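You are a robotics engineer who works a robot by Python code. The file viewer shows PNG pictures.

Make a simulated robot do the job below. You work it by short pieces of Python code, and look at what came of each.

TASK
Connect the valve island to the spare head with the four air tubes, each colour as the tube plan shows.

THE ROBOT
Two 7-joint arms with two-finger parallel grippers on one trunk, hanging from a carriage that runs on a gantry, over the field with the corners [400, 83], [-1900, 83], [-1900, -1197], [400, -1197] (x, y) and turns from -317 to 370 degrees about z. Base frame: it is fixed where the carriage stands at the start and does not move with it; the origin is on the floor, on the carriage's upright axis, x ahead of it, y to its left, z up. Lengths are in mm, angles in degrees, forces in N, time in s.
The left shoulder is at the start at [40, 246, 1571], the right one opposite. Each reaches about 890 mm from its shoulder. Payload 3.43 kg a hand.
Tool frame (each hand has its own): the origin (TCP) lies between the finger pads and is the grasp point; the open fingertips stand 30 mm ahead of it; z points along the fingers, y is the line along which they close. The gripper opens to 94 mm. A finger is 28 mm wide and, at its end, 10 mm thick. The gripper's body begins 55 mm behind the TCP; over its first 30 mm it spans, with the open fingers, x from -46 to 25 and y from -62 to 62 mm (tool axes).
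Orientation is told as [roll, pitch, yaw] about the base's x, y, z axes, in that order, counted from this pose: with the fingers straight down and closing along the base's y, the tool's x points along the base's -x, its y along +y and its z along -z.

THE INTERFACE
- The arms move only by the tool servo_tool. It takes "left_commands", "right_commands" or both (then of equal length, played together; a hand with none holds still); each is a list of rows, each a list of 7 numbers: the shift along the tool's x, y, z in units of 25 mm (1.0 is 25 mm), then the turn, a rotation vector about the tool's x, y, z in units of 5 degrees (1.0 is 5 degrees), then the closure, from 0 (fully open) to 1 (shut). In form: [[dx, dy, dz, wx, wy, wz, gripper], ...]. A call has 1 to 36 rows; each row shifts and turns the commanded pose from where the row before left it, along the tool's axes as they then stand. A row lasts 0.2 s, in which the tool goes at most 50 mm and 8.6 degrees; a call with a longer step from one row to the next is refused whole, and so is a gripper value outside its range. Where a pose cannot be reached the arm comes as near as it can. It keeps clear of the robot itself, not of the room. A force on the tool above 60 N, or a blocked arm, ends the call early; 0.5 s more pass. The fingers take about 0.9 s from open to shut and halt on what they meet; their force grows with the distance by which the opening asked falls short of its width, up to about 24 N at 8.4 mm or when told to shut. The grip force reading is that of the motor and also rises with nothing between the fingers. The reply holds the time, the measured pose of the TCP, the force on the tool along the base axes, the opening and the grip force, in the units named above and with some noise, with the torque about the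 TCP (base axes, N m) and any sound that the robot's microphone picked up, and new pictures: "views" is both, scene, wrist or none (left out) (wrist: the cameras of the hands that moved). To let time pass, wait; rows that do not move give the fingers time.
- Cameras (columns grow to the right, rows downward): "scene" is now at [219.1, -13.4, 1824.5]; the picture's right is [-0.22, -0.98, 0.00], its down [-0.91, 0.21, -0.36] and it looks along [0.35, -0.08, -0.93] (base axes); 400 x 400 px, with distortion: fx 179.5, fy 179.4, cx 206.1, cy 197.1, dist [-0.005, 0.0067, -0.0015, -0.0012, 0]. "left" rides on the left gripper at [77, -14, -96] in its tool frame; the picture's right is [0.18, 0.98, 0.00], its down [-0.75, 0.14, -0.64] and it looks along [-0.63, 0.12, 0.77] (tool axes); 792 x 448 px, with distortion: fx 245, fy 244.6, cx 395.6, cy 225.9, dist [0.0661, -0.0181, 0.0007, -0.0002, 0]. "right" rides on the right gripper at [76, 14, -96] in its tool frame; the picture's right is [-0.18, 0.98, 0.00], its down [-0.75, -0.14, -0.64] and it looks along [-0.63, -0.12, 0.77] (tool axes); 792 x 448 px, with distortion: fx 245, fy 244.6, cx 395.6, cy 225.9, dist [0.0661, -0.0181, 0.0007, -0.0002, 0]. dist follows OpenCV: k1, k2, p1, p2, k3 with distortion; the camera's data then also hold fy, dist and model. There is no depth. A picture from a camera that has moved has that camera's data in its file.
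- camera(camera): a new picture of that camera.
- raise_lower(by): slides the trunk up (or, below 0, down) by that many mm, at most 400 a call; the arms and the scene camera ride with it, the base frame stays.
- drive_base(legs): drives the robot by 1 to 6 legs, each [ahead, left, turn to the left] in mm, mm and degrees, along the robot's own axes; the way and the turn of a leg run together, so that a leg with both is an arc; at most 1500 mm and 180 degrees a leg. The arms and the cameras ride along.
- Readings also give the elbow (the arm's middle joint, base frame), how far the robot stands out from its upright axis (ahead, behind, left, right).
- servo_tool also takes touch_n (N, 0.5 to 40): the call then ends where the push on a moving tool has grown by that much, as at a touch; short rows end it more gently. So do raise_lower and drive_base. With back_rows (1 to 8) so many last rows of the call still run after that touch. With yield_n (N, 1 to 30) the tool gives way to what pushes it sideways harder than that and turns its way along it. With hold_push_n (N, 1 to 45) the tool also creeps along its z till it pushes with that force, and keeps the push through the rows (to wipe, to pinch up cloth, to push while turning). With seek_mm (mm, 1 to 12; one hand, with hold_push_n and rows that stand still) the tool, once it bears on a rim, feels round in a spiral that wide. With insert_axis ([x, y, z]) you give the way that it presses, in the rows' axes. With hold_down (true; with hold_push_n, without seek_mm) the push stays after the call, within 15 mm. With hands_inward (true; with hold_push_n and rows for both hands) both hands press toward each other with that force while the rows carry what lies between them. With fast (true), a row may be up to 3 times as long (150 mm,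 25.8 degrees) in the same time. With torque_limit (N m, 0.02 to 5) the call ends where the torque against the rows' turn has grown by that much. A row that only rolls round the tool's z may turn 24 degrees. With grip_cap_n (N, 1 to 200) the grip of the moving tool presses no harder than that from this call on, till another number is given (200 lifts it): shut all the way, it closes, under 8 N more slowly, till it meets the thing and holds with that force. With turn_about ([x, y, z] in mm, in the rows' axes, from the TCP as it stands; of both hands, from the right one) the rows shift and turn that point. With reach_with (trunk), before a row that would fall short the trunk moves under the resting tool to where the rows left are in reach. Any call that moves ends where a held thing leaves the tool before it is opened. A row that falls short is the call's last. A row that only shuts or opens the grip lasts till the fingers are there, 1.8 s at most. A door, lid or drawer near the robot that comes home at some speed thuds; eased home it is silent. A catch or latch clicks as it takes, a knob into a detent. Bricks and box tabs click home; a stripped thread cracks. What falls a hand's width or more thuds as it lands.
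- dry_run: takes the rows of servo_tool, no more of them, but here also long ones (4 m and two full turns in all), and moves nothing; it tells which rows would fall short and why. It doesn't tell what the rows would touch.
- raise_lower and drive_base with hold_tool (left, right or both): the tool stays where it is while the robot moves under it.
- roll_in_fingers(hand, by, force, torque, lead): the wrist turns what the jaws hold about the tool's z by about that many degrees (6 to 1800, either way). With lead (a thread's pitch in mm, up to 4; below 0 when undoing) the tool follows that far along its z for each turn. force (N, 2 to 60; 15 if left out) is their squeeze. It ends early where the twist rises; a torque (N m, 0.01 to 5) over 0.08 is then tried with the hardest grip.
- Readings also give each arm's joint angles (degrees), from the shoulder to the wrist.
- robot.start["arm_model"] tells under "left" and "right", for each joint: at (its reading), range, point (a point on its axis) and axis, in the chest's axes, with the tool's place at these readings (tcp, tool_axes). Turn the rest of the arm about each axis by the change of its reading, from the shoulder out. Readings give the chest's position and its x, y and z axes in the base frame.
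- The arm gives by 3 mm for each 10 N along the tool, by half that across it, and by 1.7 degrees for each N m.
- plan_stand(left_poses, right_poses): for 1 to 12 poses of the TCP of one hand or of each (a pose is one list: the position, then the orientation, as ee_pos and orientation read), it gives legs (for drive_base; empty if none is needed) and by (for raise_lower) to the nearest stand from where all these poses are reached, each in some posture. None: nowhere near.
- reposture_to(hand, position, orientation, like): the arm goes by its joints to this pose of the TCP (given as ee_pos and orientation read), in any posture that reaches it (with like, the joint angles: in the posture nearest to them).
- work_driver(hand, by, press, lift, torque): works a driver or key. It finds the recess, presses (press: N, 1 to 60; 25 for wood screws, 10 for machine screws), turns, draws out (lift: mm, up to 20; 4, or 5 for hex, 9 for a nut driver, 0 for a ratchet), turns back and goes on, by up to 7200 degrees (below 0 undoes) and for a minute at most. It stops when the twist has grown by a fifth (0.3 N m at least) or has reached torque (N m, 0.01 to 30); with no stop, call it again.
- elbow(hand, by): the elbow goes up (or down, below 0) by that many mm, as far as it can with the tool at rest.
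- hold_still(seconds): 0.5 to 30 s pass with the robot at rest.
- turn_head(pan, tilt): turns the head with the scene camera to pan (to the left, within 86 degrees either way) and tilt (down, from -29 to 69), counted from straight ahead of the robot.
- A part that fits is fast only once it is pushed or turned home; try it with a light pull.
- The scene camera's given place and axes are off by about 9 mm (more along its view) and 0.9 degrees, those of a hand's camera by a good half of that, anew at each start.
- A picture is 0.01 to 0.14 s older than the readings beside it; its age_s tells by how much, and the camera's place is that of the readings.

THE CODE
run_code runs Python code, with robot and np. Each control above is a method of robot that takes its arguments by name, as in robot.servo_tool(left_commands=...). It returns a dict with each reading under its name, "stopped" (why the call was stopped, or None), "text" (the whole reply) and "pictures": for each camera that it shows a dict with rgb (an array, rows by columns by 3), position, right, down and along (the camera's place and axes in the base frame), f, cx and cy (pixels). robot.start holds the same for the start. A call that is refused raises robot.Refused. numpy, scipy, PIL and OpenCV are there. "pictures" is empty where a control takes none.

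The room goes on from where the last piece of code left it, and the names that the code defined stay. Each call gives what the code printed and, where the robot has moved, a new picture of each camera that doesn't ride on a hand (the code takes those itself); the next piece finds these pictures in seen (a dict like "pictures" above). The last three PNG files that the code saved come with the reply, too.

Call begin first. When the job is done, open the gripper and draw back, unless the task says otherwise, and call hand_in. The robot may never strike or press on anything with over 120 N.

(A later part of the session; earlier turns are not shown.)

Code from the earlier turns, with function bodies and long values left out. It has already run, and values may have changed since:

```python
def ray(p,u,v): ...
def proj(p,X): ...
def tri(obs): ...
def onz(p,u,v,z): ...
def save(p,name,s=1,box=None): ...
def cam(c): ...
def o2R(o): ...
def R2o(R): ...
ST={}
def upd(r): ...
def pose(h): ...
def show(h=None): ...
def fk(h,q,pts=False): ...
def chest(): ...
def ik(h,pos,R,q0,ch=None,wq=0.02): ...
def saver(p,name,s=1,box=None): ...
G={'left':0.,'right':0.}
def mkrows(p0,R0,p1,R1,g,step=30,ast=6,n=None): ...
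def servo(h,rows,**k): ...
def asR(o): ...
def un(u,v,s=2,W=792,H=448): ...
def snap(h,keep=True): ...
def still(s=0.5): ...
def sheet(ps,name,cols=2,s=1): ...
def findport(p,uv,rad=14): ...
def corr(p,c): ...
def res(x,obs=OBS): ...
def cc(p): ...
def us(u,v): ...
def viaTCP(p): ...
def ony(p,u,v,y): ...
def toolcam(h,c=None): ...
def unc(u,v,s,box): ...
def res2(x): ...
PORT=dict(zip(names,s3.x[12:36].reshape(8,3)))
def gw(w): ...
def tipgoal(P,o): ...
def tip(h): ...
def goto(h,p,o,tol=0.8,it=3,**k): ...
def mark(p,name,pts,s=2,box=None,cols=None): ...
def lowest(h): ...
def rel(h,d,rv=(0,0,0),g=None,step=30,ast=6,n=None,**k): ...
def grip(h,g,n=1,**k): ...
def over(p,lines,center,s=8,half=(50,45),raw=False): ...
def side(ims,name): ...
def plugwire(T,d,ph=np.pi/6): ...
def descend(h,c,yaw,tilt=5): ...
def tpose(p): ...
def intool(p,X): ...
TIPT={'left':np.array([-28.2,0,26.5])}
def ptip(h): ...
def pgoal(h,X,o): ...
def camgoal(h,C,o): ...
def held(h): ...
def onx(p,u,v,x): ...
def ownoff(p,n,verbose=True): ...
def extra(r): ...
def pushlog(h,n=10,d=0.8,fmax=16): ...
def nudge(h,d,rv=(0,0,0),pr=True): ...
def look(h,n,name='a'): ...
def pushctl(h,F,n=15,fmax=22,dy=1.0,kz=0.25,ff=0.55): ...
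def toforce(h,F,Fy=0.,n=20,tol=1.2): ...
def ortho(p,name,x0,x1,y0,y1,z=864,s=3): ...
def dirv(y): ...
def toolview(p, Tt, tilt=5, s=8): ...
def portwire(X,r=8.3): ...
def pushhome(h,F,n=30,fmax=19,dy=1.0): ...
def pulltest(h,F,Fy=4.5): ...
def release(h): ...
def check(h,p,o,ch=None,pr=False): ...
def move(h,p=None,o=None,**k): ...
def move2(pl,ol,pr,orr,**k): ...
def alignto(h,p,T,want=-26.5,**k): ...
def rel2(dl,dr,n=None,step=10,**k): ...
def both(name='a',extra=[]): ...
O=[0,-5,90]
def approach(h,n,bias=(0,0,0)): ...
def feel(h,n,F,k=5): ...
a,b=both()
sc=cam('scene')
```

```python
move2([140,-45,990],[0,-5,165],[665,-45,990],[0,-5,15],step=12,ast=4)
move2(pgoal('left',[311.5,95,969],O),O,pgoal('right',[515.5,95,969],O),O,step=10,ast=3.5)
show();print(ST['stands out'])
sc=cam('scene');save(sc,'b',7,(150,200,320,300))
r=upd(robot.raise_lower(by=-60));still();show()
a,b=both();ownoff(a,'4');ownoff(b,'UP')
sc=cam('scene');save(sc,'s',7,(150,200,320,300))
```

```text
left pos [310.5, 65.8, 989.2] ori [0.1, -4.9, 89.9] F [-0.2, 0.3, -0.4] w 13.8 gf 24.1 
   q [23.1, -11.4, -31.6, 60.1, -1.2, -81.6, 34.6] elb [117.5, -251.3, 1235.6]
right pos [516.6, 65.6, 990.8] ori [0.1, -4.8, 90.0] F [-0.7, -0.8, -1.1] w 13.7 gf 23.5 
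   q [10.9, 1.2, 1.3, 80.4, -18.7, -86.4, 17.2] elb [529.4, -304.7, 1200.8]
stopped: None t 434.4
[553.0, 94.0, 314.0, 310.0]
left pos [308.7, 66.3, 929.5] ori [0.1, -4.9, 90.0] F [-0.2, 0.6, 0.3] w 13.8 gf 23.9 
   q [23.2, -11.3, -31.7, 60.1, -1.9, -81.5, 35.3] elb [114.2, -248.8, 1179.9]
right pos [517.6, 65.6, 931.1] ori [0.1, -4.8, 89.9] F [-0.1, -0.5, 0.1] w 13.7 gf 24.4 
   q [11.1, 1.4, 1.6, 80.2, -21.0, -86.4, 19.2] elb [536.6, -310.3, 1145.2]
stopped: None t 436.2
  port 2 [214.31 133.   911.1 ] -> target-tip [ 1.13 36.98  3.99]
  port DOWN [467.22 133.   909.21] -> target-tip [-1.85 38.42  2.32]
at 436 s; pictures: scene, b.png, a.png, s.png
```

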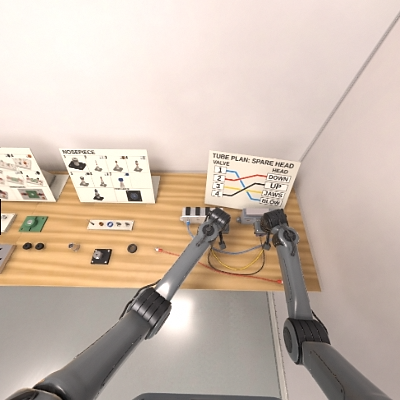

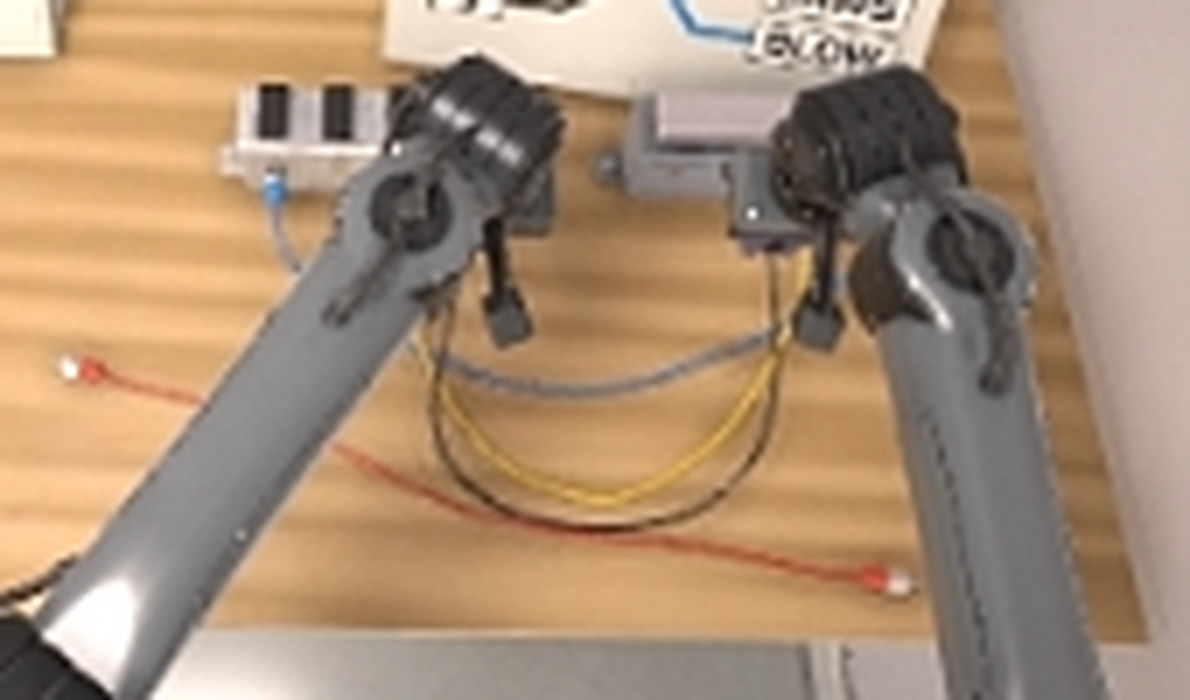

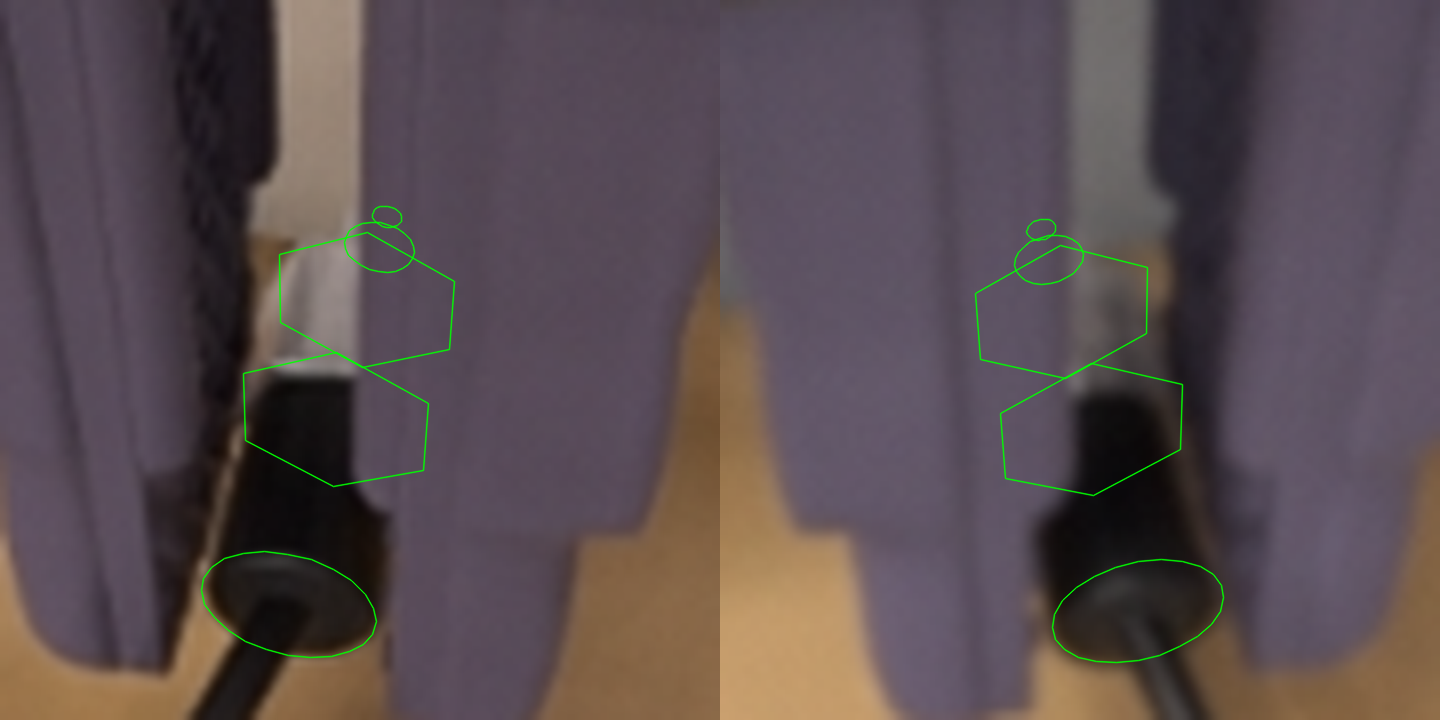

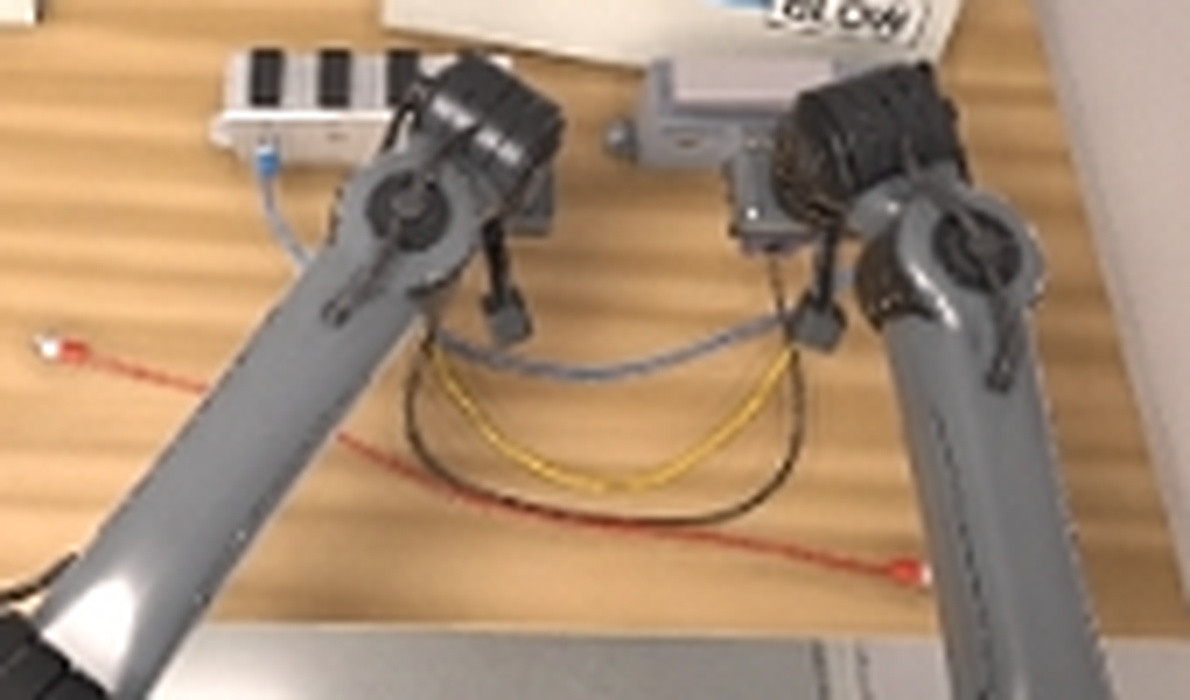

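```python
F=approach('left','4',bias=np.array([0.3,0,0.4]))
F=feel('left','4',F,3)
a,b=both();show('left')
```

```text
off [ 1.42 36.98  4.38]
  port 2 [214.71 133.   909.44] -> target-tip [-1.39  6.01 -0.21]
off [-1.09  6.01  0.19]
[-1.09  2.51  0.15] tip [311.15 128.45 909.6 ] F [-0.12 -0.16 -0.42] T [0.02, 0.0, -0.03] ori [0.1, -4.9, 90.0] 13.8 
off [0.03 3.53 0.3 ]
STOPPED stopped in row 11 (left hand): the force on the tool changed by as much as was asked; the commanded pose now lies on the row's line, as far along as the tool got
[0 0 0] tip [312.15 133.95 910.4 ] F [ 2.43  0.31 -0.77] T [-0.03, -0.06, -0.07] ori [0.0, -4.9, 89.7] 13.8 
at touch [-1.58 -1.9  -0.83]
[ 0.6   0.8  -0.03] tip [312.06 134.01 910.35] F [ 2.34 -1.98  0.86] T [-0.03, -0.04, -0.04] ori [0.1, -4.8, 89.8] 13.8 
    [-1.6  -1.87 -0.8 ] depth+height 2.6769506768165456
[0.6  0.8  0.46] tip [312.16 134.16 910.4 ] F [ 1.42 -3.33  0.02] T [-0.08, -0.04, 0.0] ori [0.2, -4.7, 89.9] 13.8 
    [-1.95 -1.58 -1.33] depth+height 2.9176212403489217
[0.43 0.8  0.21] tip [312.16 134.16 910.4 ] F [ 1.13 -3.32  0.  ] T [-0.07, -0.02, -0.04] ori [0.2, -4.7, 89.9] 13.8 
    [-1.95 -1.58 -1.34] depth+height 2.9186966918549615
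left pos [312.2, 105.1, 934.4] ori [0.2, -4.7, 89.9] F [0.9, -3.6, 0.3] w 13.8 gf 23.7 
   q [31.2, -14.5, -27.9, 47.6, -2.6, -77.7, 33.7] elb [133.9, -209.7, 1207.7]
stopped: None t 446.3
at 446 s; pictures: scene, a.png
```

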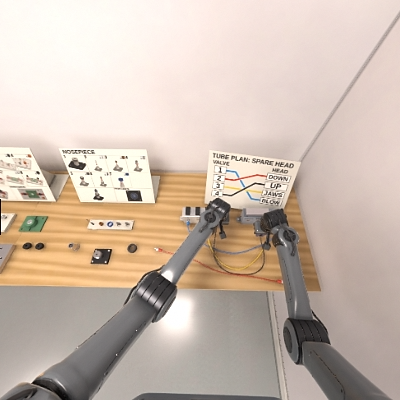

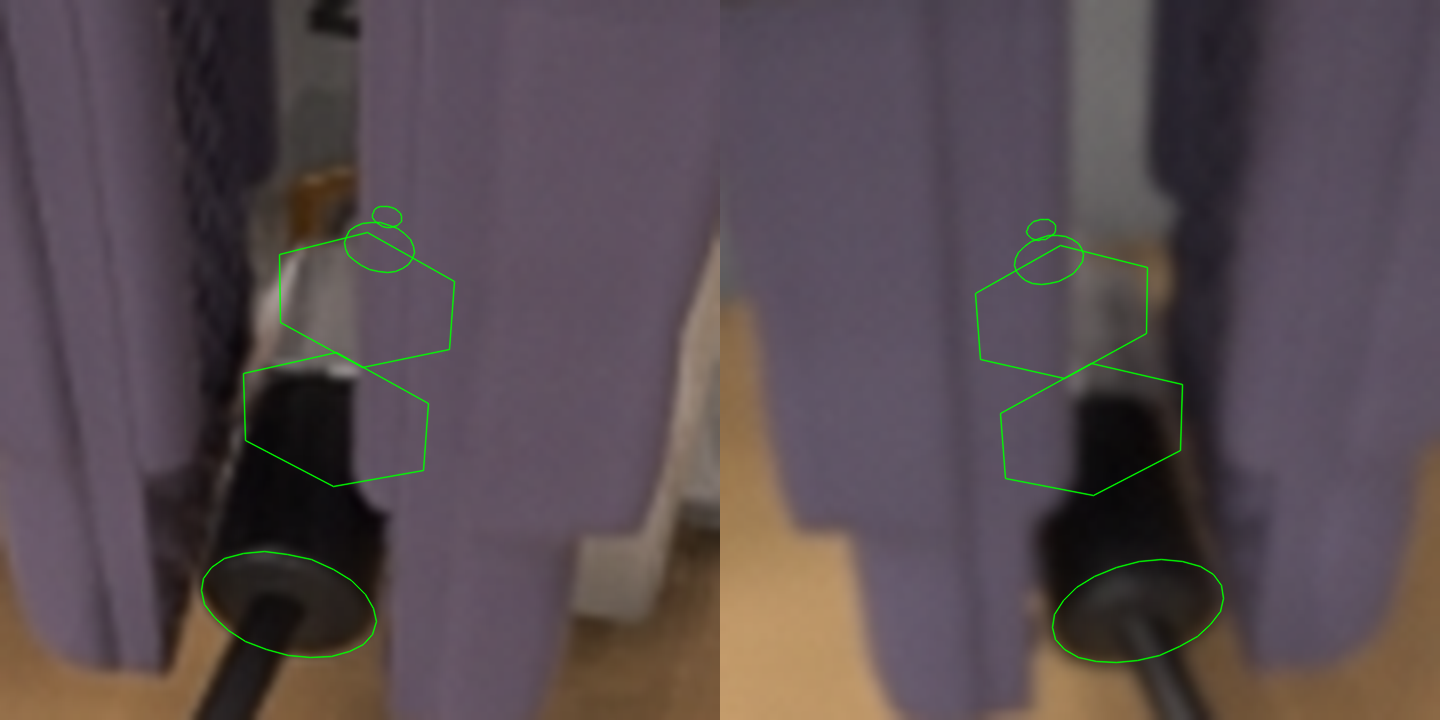

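```python
ST.pop('heard',None)
F=pushhome('left',F)
print(ownoff(snap('left',False),'4',False))
a,b=both()
```

```text
[0.17 1.   0.3 ] tip [311.11 136.36 908.2 ] F [ 0.96 -4.08  0.45] T [-0.06, -0.02, -0.03] ori [0.3, -4.7, 89.9] 13.8 
[0.14 1.   0.4 ] tip [311.21 136.48 908.2 ] F [-0.11 -3.69 -0.73] T [-0.11, 0.0, 0.01] ori [0.2, -4.5, 90.0] 13.8 
[-0.02  1.    0.14] tip [312.06 136.78 910.  ] F [-0.65 -5.03 -0.41] T [-0.15, 0.03, 0.02] ori [0.3, -4.5, 90.0] 13.8 
[-0.1   1.    0.21] tip [311.26 137.4  909.  ] F [ 0.42 -6.9   0.3 ] T [-0.16, 0.02, 0.04] ori [0.2, -4.3, 89.9] 13.8 
[0.06 1.   0.37] tip [311.3  137.45 909.05] F [ 1.18 -6.58 -1.75] T [-0.2, -0.04, -0.02] ori [0.1, -4.2, 89.9] 13.8 
[ 0.18  1.   -0.09] tip [312.11 138.11 909.6 ] F [-0.89 -7.93 -1.03] T [-0.23, 0.04, 0.01] ori [0.2, -4.1, 90.0] 13.8 
[-0.13  1.    0.07] tip [312.51 138.81 909.7 ] F [ -1.38 -11.15   1.81] T [-0.19, 0.04, 0.08] ori [0.2, -4.1, 90.0] 13.8 
[-0.21  1.    0.7 ] tip [312.46 139.13 909.6 ] F [  0.36 -11.39   0.16] T [-0.26, -0.03, -0.01] ori [0.3, -3.9, 89.8] 13.8 
[0.05 1.   0.34] tip [312.46 139.13 909.6 ] F [  0.63 -10.94  -0.39] T [-0.29, 0.01, -0.04] ori [0.3, -3.9, 89.8] 13.8 
[0.09 1.   0.21] tip [312.21 140.37 909.75] F [-0.7  -8.6  -0.96] T [-0.23, 0.03, -0.01] ori [0.3, -4.0, 89.9] 13.8 
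[-0.1   1.    0.09] tip [312.31 142.61 909.4 ] F [ 0.83 -8.89 -0.58] T [-0.19, -0.03, -0.02] ori [0.2, -4.1, 89.8] 13.8 {'heard': 'snap'}
[0.12 1.   0.17] tip [312.71 142.57 909.45] F [  0.05 -10.11   0.21] T [-0.2, 0.01, 0.03] ori [0.2, -4.0, 89.8] 13.8 
[0.01 1.   0.35] tip [312.71 142.57 909.45] F [  0.42 -11.67   0.87] T [-0.22, -0.01, 0.0] ori [0.2, -4.0, 89.8] 13.8 
[0.06 1.   0.49] tip [312.71 142.63 909.5 ] F [ -0.87 -12.68  -0.04] T [-0.27, 0.04, 0.08] ori [0.3, -3.9, 89.9] 13.8 
[-0.13  1.    0.29] tip [312.66 142.58 909.45] F [ -0.9  -15.04   0.81] T [-0.27, 0.0, 0.03] ori [0.3, -3.8, 90.0] 13.8 
snapped True
[ -0.95 -10.26  -0.11]
at 460 s; pictures: scene, a.png
```

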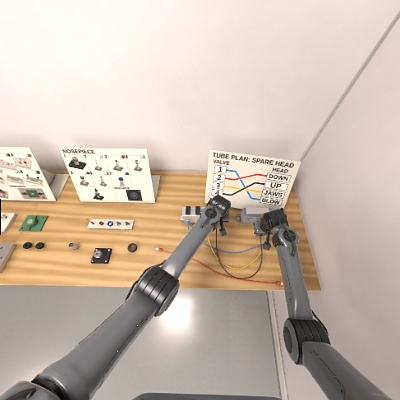

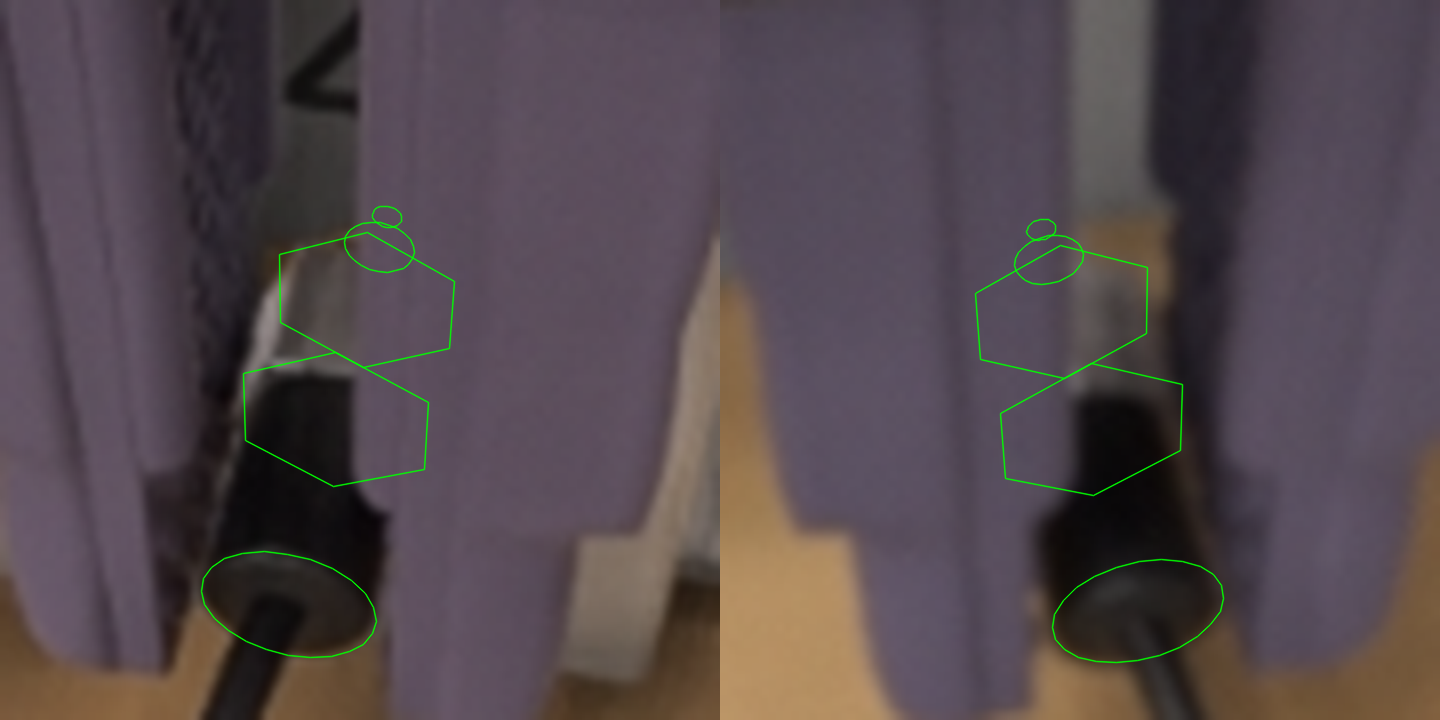

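```python
F=pulltest('left',F)
a=release('left')
im=over(a,[],PORT['4']-[0,12,0],8,(45,45))[0]
F=approach('right','UP',bias=np.array([0,0,0.5]))
F=feel('right','UP',F,3)
b=snap('right',False);side([im,toolview(b,TIPT['right'])],'a');show();print(ST['stands out'])
sc=cam('scene');save(sc,'s',7,(150,200,320,300))
```

```text
tip [312.66 142.53 909.5 ] F [ -0.67 -10.42  -1.32] {}
  tip [312.66 142.51 909.5 ] F [-0.48 -6.86 -0.94] {}
  tip [312.65 142.54 909.55] F [ 0.46 -4.4  -1.77] {}
  tip [312.56 142.66 909.6 ] F [-1.35 -1.47 -1.97] {}
  tip [312.65 142.59 909.55] F [-0.93  0.78  0.77] {}
  tip [312.66 142.61 909.61] F [-0.24  3.93  1.13] {}
  relax [312.65 142.55 909.5 ] F [0.05 0.41 0.9 ]
Traceback (most recent call last):
  File "code78", line 5, in <module>
    F=approach('right','UP',bias=np.array([0,0,0.5]))
  File "code57", line 3, in approach
    off=ownoff(snap(h,False),n,False)+bias;print('off',off)
        ~~~~~~~~~~~~~~~~~~~~~~~~~~~~~^~~~~
TypeError: unsupported operand type(s) for +: 'NoneType' and 'float'
at 470 s; pictures: scene
```

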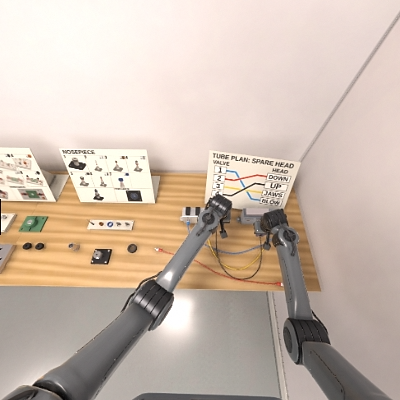

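```python
print(ptip('right'))
rel('right',np.array([515.5,112,909.5])-ptip('right'),step=5,touch_n=3)
b=snap('right',False);saver(b,'r',1)
F=approach('right','UP',bias=np.array([0,0,0.5]))
F=feel('right','UP',F,3)
b=snap('right',False);side([im,toolview(b,TIPT['right'])],'a');show();print(ST['stands out'])
sc=cam('scene');save(sc,'s',7,(150,200,320,300))
```

```text
[517.1   95.62 906.81]
off [-0.48 22.68  0.86]
  port DOWN [466.1  133.   907.17] -> target-tip [ 0.22  7.02 -2.55]
off [ 0.22  7.02 -2.05]
[ 0.22  3.52 -1.64] tip [516.1  131.12 908.41] F [-0.14  0.05  0.3 ] T [-0.02, -0.03, 0.01] ori [0.1, -4.8, 89.9] 13.7 
off [-0.12  1.47  1.14]
STOPPED stopped in row 8 (right hand): the force on the tool changed by as much as was asked; the commanded pose now lies on the row's line, as far along as the tool got
[0 0 0] tip [516.8  134.22 909.81] F [ 0.08 -0.05  0.45] T [0.06, 0.02, -0.02] ori [0.1, -4.8, 89.9] 13.7 
at touch [-0.27 -1.67 -0.69]
[0.02 0.8  0.34] tip [516.8  134.28 909.86] F [-0.11 -1.95  1.39] T [-0.03, 0.0, 0.01] ori [0.1, -4.7, 89.9] 13.7 
    [-0.3  -1.64 -0.7 ] depth+height 2.3397924114435114
[-0.03  0.8   0.62] tip [516.8  134.15 909.81] F [ 1.52 -1.71 -1.81] T [-0.08, -0.04, -0.02] ori [0.0, -4.4, 89.8] 13.7 
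    [-0.28 -1.55 -0.72] depth+height 2.26479474336341
[ 0.46  0.8  -0.34] tip [516.55 135.74 908.21] F [-1.09 -3.77  0.99] T [-0.06, 0.0, 0.03] ori [0.1, -4.6, 90.0] 13.7 
    [-0.68 -1.07 -2.01] depth+height 3.0807760622652722
left pos [311.4, 94.6, 983.3] ori [0.1, -4.9, 90.0] F [0.1, -0.5, 0.3] w 29.7 gf 0.0 
   q [27.1, -12.8, -28.9, 62.4, -2.3, -87.9, 33.7] elb [120.6, -231.2, 1191.9]
right pos [516.6, 107.2, 932.5] ori [0.1, -4.6, 90.0] F [0.1, -4.5, 0.9] w 13.7 gf 24.1 
   q [18.9, 1.9, 0.2, 70.3, -19.5, -84.3, 18.7] elb [534.0, -263.0, 1159.5]
stopped: None t 480.6
[592.0, 94.0, 315.0, 312.0]
at 481 s; pictures: scene, r.png, a.png, s.png
```

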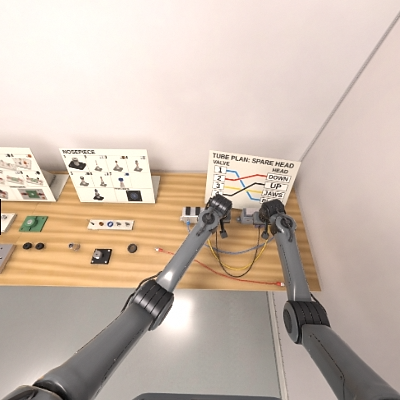

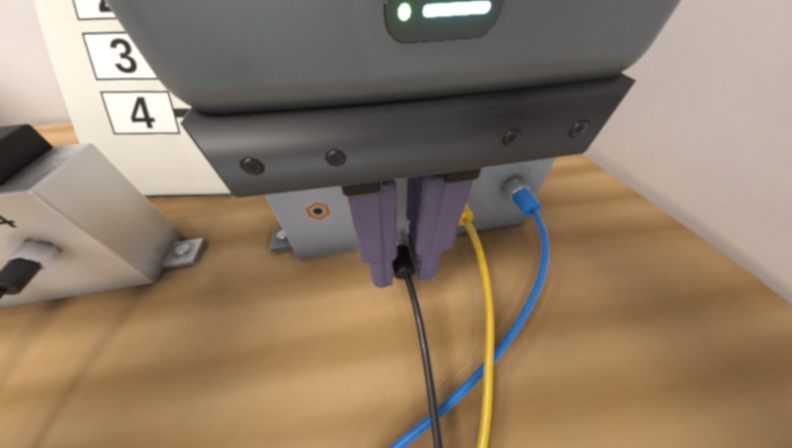

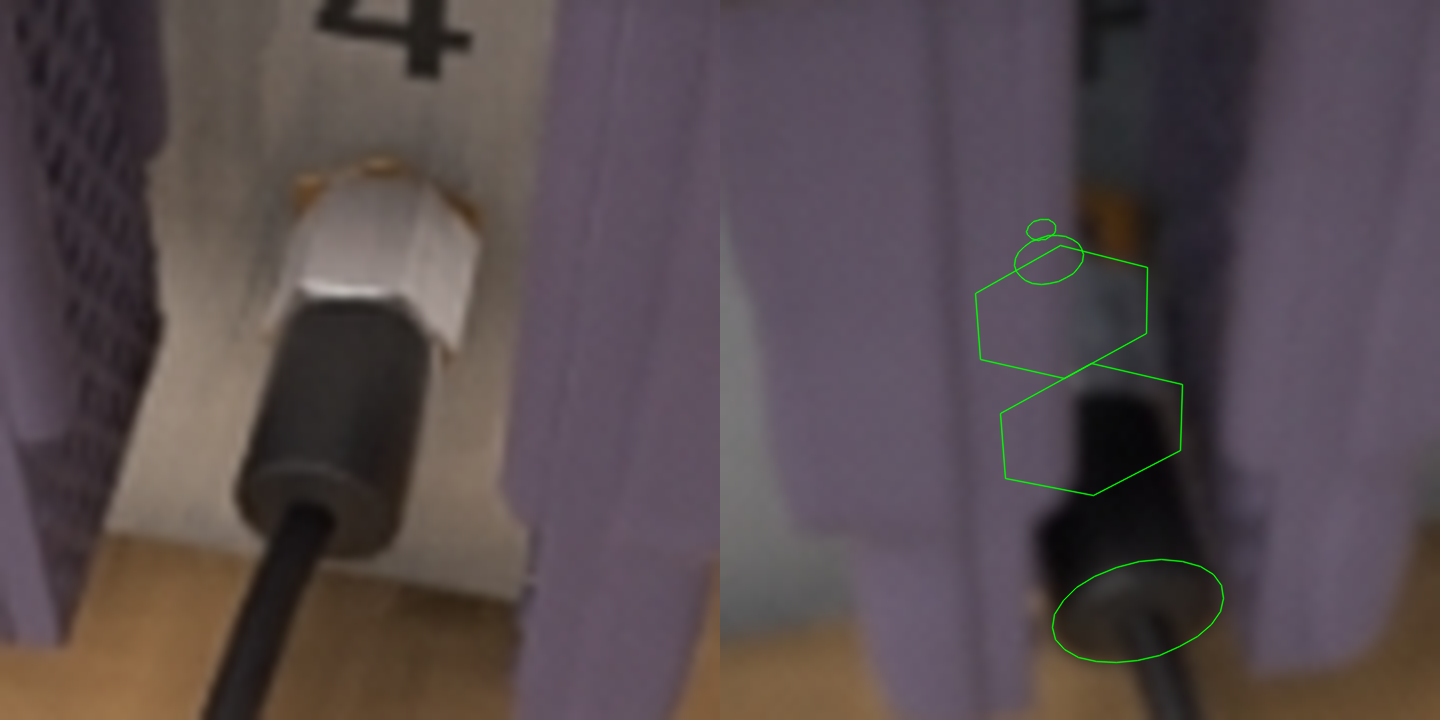

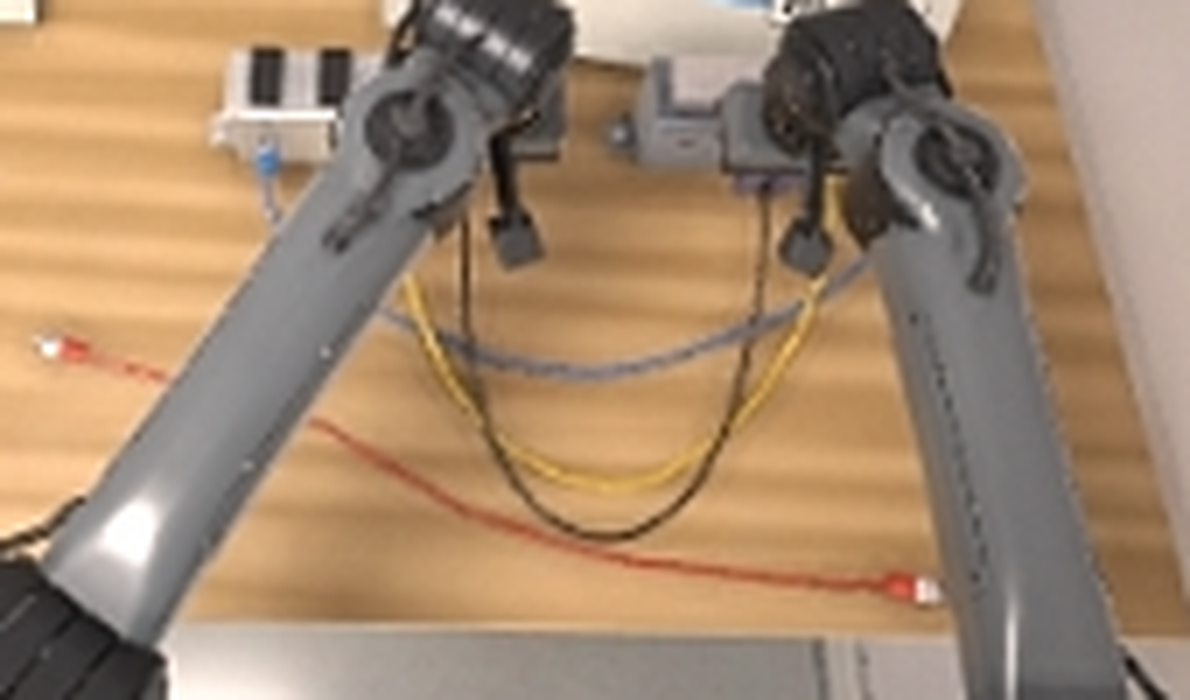

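```python
ST.pop('heard',None)
F=pushhome('right',F)
b=snap('right',False);off=ownoff(b,'UP',False);print(off);ims=[toolview(b,TIPT['right'])]
if off is not None and off[1]+off[2]<-9:
    F=pulltest('right',F)
    b=release('right');ims.append(over(b,[],PORT['UP']-[0,12,0],8,(45,45))[0])
side(ims,'a')
sc=cam('scene');save(sc,'s',7,(150,200,320,300))
```

```text
[-0.16  1.    0.52] tip [516.55 135.8  908.26] F [ 0.44 -3.58 -0.77] T [-0.14, -0.02, 0.0] ori [0.0, -4.5, 89.9] 13.7 
[0.07 1.   0.13] tip [517.5  136.75 908.71] F [ 0.79 -5.26 -0.38] T [-0.1, 0.01, -0.04] ori [0.1, -4.4, 89.9] 13.7 
[0.12 1.   0.22] tip [516.85 137.01 909.06] F [-1.47 -6.45  0.03] T [-0.18, 0.03, 0.04] ori [0.1, -4.3, 90.0] 13.7 
[-0.22  1.    0.31] tip [516.6  138.15 909.51] F [ 0.09 -8.59  3.21] T [-0.15, 0.03, 0.0] ori [0.0, -4.4, 89.8] 13.7 
[0.01 1.   1.01] tip [516.6  138.21 909.56] F [ 0.46 -8.33  1.16] T [-0.14, 0.01, -0.02] ori [-0.1, -4.3, 89.9] 13.7 
[0.07 1.   0.56] tip [516.46 138.38 909.51] F [-0.96 -8.98 -0.22] T [-0.22, 0.04, 0.04] ori [0.2, -4.0, 90.1] 13.7 
[-0.14  1.    0.25] tip [516.46 138.38 909.51] F [-1.06 -8.73 -0.48] T [-0.21, -0.03, 0.03] ori [0.2, -4.0, 90.1] 13.7 
[-0.16  1.    0.19] tip [516.16 138.28 909.41] F [ -1.35 -10.14   0.89] T [-0.26, 0.03, 0.02] ori [0.2, -4.0, 90.1] 13.7 
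[-0.2  1.   0.5] tip [516.3  138.55 909.47] F [  0.08 -11.07  -0.61] T [-0.3, 0.01, 0.01] ori [0.0, -3.7, 89.8] 13.7 
[0.01 1.   0.17] tip [516.85 141.74 909.16] F [ 0.63 -9.14 -0.34] T [-0.21, -0.04, 0.02] ori [0.0, -3.9, 89.9] 13.7 {'heard': 'snap'}
[0.09 1.   0.23] tip [516.9  142.28 909.31] F [ 0.01 -9.1  -2.04] T [-0.25, 0.02, -0.03] ori [0.0, -4.0, 89.8] 13.7 
[ 0.    1.   -0.15] tip [516.8  142.75 909.27] F [  0.27 -11.16  -0.68] T [-0.3, 0.01, 0.02] ori [-0.1, -3.7, 89.9] 13.7 
[0.04 1.   0.15] tip [516.8  142.81 909.22] F [  0.11 -11.73   0.15] T [-0.32, -0.01, 0.0] ori [-0.1, -3.6, 89.9] 13.7 
[0.02 1.   0.33] tip [516.75 142.87 909.27] F [  0.29 -13.15  -1.38] T [-0.39, 0.0, 0.0] ori [0.0, -3.5, 89.9] 13.7 
[ 0.04  1.   -0.  ] tip [516.75 142.84 909.22] F [  0.16 -14.99  -0.66] T [-0.42, 0.02, 0.03] ori [0.0, -3.2, 89.9] 13.7 
snapped True
[-0.38 -9.36 -1.16]
  tip [516.75 142.95 909.37] F [ -1.   -11.82  -0.15] {}
  tip [516.75 142.94 909.36] F [-0.95 -8.72  0.18] {}
  tip [516.8  142.87 909.41] F [ 0.36 -5.87 -0.4 ] {}
  tip [516.7  142.8  909.46] F [ 0.76 -2.69  0.36] {}
  tip [516.7  142.84 909.41] F [ 0.49 -0.64 -0.81] {}
  tip [516.75 142.77 909.46] F [-0.31  1.02  1.24] {}
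  tip [515.1  142.35 909.06] F [0.21 4.71 0.07] {}
  relax [515.15 142.32 909.11] F [-0.09  0.5   1.05]
at 505 s; pictures: scene, a.png, s.png
```

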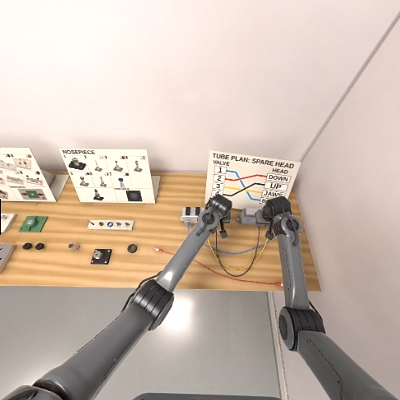

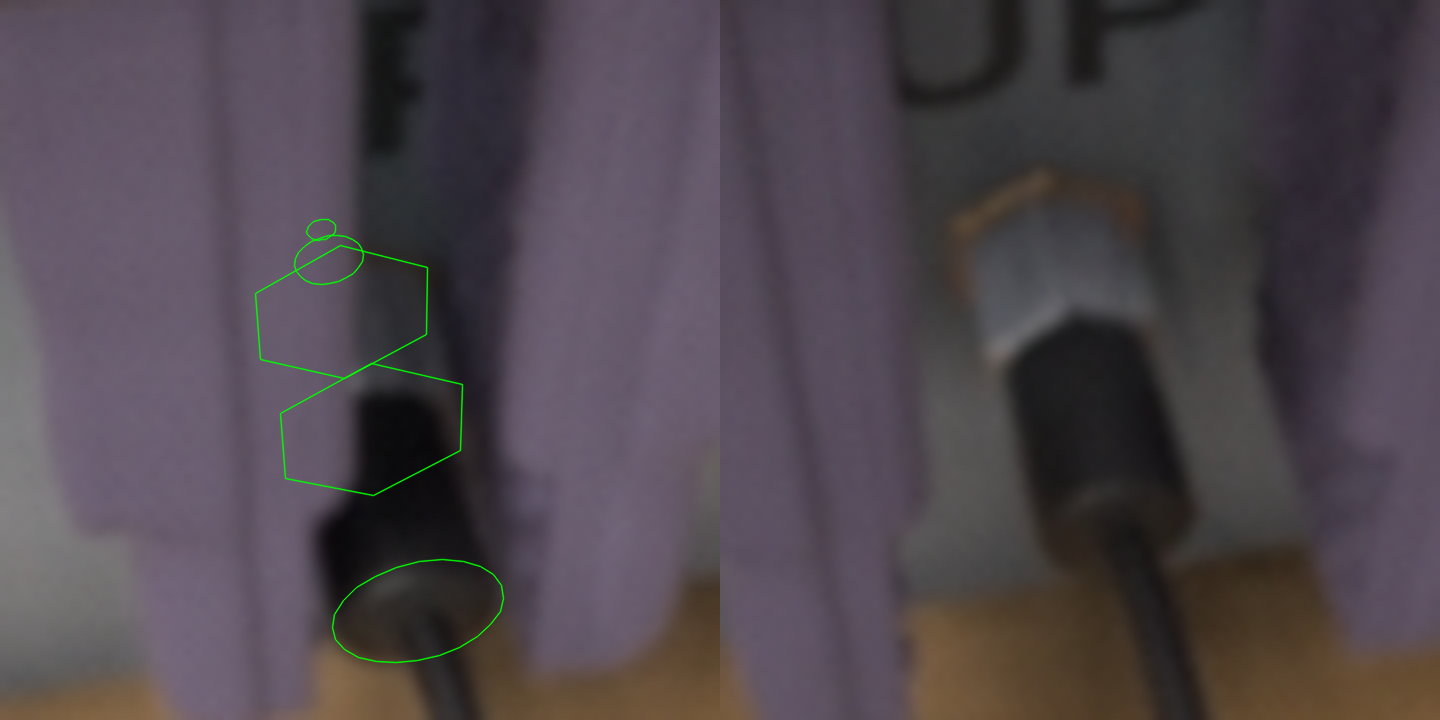

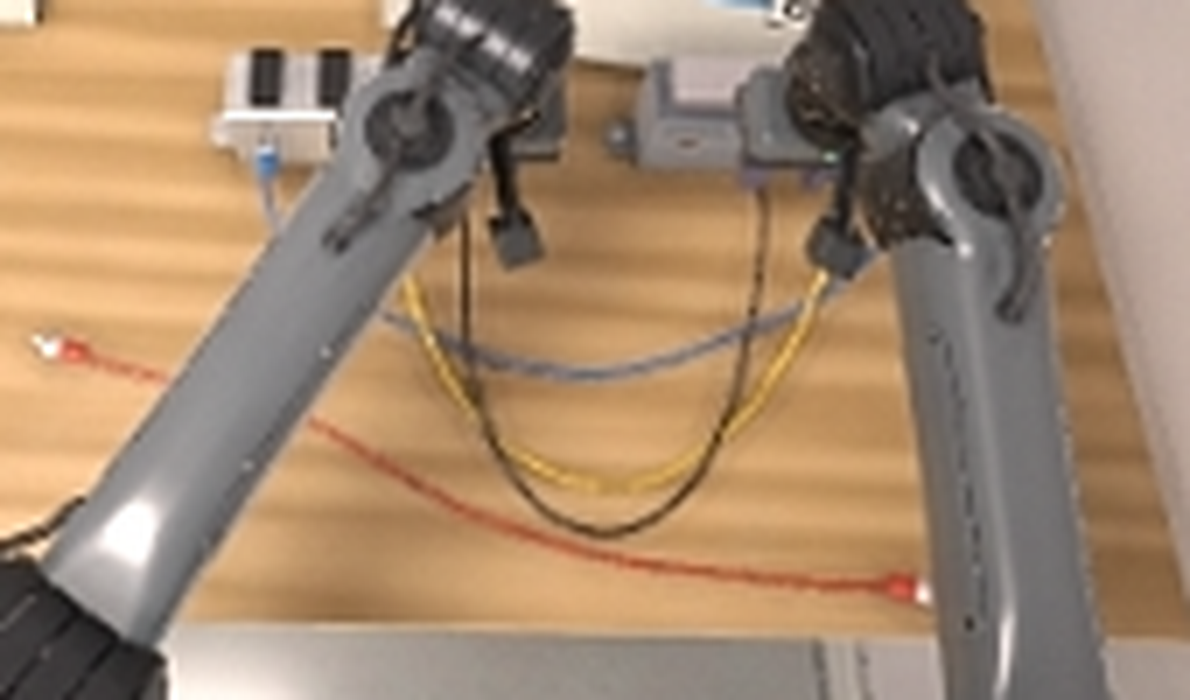

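```python
G['left']=gw(32);G['right']=gw(30)
ol=[0,-5,170];orr=[0,-5,-5]
move2([200,30,985],[0,-5,115],[560,0,980],[0,-5,60],step=20,ast=5)
move2(tipgoal([45,-22,912],ol),ol,tipgoal([595,-140,912],orr),orr,step=20,ast=5)
show();print(ST['stands out'])
a=snap('left',False);b=snap('right',False)
side([ortho(a,None,-25,85,-65,25,z=867,s=7),ortho(b,None,560,670,-190,-100,z=867,s=7)],'o')
```

```text
left pos [49.0, -23.7, 939.9] ori [0.0, -5.1, 170.1] F [-0.5, 0.8, 0.0] w 31.8 gf 0.2 
   q [-0.3, 8.0, -17.7, 96.4, 29.6, -95.1, 68.6] elb [-6.3, -372.9, 1135.6]
right pos [591.6, -138.7, 941.7] ori [0.4, -4.8, -4.8] F [0.0, 0.5, 0.4] w 29.8 gf 0.0 
   q [-21.4, 6.0, 0.4, 113.8, 18.7, -92.8, 77.9] elb [558.9, -497.9, 1144.3]
stopped: None t 510.2
[469.0, 112.0, 349.0, 355.0]
at 510 s; pictures: scene, o.png
```

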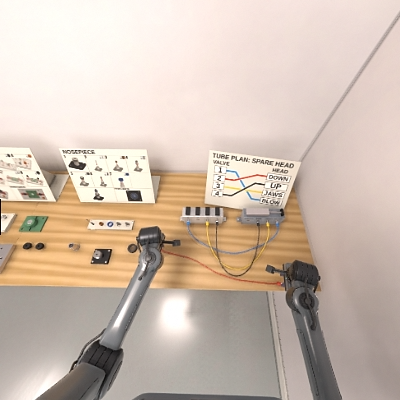

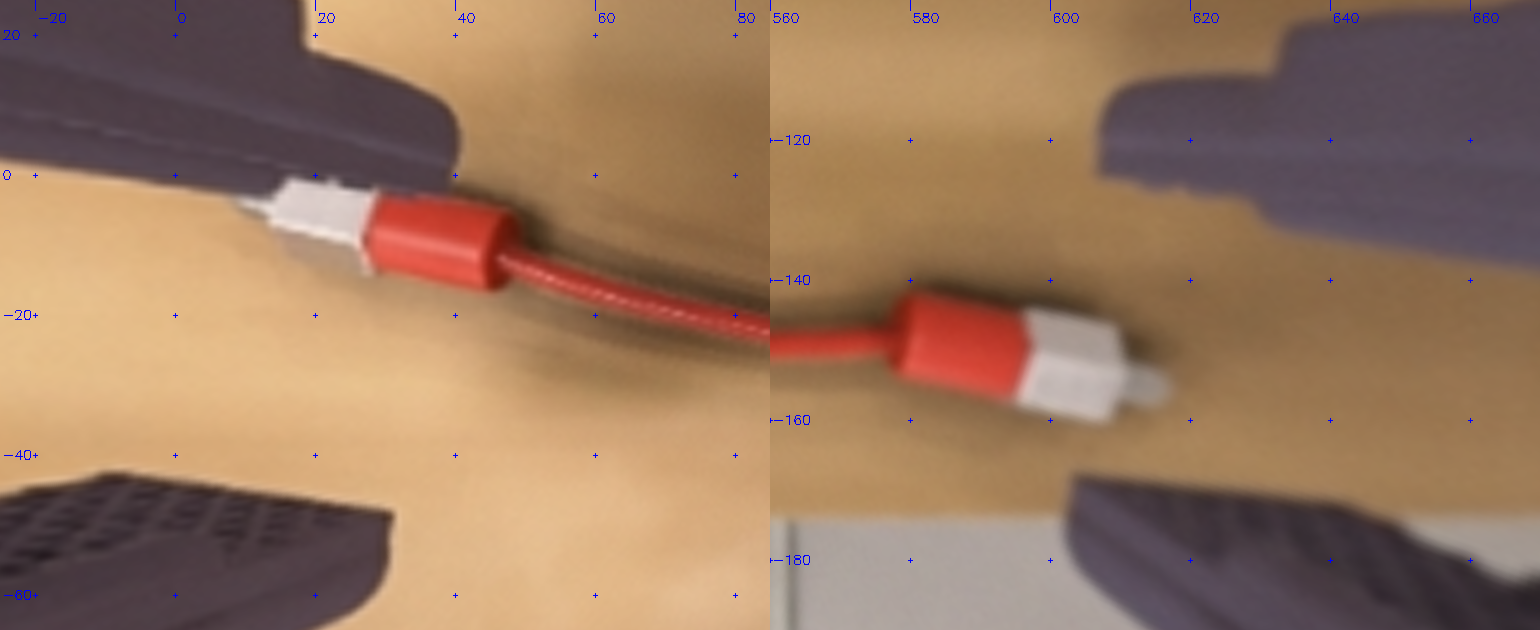

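```python
TIPT['left']=np.array([-26.8,0,26.4])
descend('right',np.array([616.8,-155.3,867])-27.5*dirv(-11),-11)
descend('left',np.array([8,-4.3,867])-27.3*dirv(169),169)
a,b=both();show()
```

```text
STOPPED stopped in row 9 (right hand): the force on the tool changed by as much as was asked; the commanded pose now lies on the row's line, as far along as the tool got
tip [ 589.88 -148.95  861.41] lowest 860.1103990440978 [0.5, -0.6, 0.6]
STOPPED stopped in row 6 (left hand): the force on the tool changed by as much as was asked; the commanded pose now lies on the row's line, as far along as the tool got
tip [ 34.87  -8.45 860.62] lowest 859.3379604419003 [-0.2, 0.4, 1.0]
left pos [36.8, -10.3, 891.6] ori [0.1, -5.1, 169.2] F [0.1, -0.5, -0.5] w 31.5 gf 0.1 
   q [1.4, 3.1, -11.7, 85.6, 26.6, -86.1, 64.2] elb [19.2, -363.4, 1131.1]
right pos [586.8, -147.1, 891.8] ori [-0.3, -4.9, -11.2] F [0.4, 0.6, 0.1] w 29.8 gf 0.1 
   q [-21.0, 3.3, 0.5, 105.9, 21.1, -85.8, 80.8] elb [543.8, -493.9, 1144.9]
stopped: None t 520.4
at 520 s; pictures: scene, a.png
```

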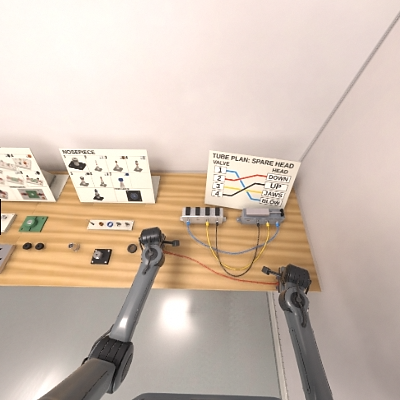

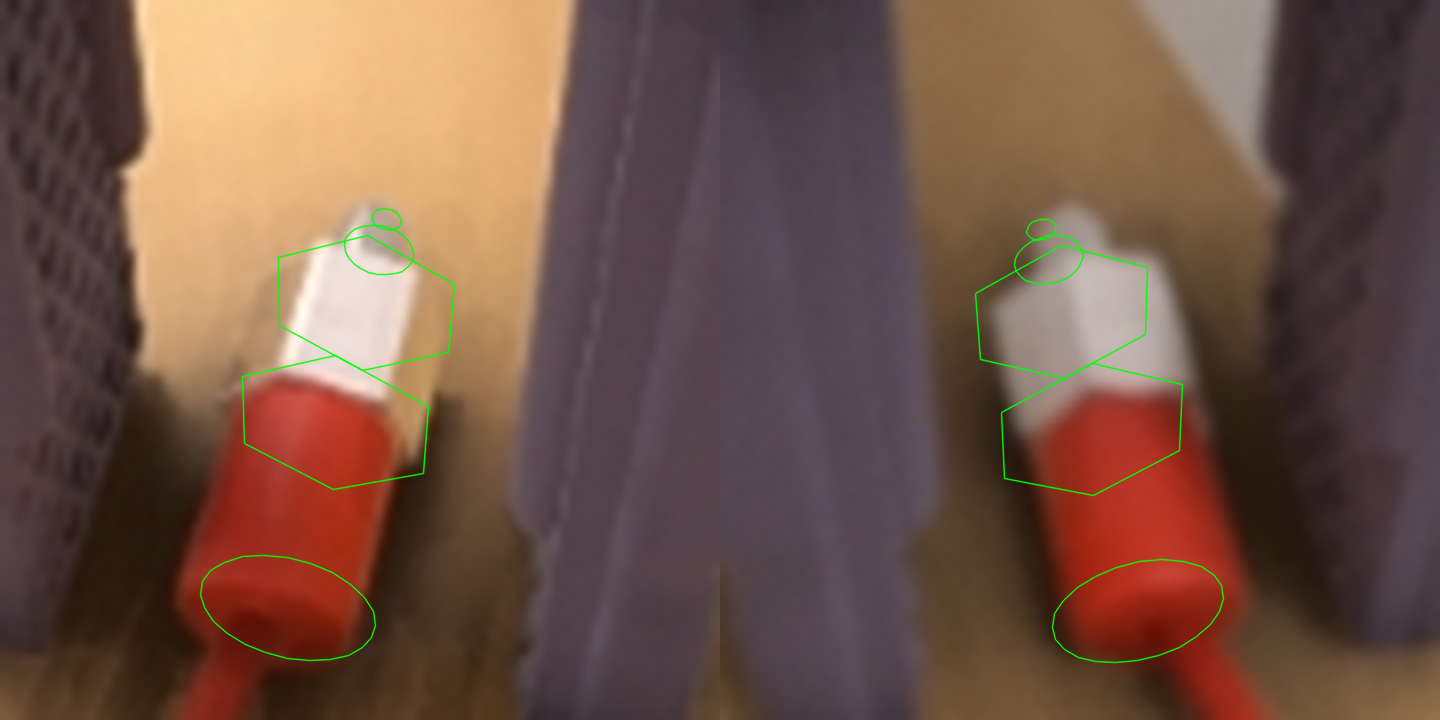

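```python
rel2([0.5,-1.1,0],[0,-1.6,0],n=1)
G['left']=G['right']=1.
rel2([0,0,0],[0,0,0],n=1);rel2([0,0,0],[0,0,0],n=2)
rel2([0,0,15],[0,0,15],step=5)
move2([35,-90,915],[0,-5,175],pose('right')[0]+[0,0,8],[0,-5,-5],step=8,ast=3)
r=upd(robot.raise_lower(by=60))
a,b=both();show()
sc=cam('scene');save(sc,'s',7,(140,200,320,300))
```

```text
left pos [33.3, -86.9, 974.4] ori [0.0, -5.0, 175.0] F [-0.5, -0.3, 0.2] w 13.9 gf 24.3 
   q [-10.8, 8.7, -16.0, 102.3, 32.5, -90.7, 69.9] elb [-15.1, -435.9, 1192.3]
right pos [586.7, -147.9, 975.4] ori [0.1, -4.9, -5.1] F [0.3, -0.4, 0.2] w 13.8 gf 24.3 
   q [-22.4, 4.6, 0.1, 110.5, 20.2, -88.4, 76.5] elb [551.1, -501.6, 1206.3]
stopped: None t 527.3
at 528 s; pictures: scene, a.png, s.png
```

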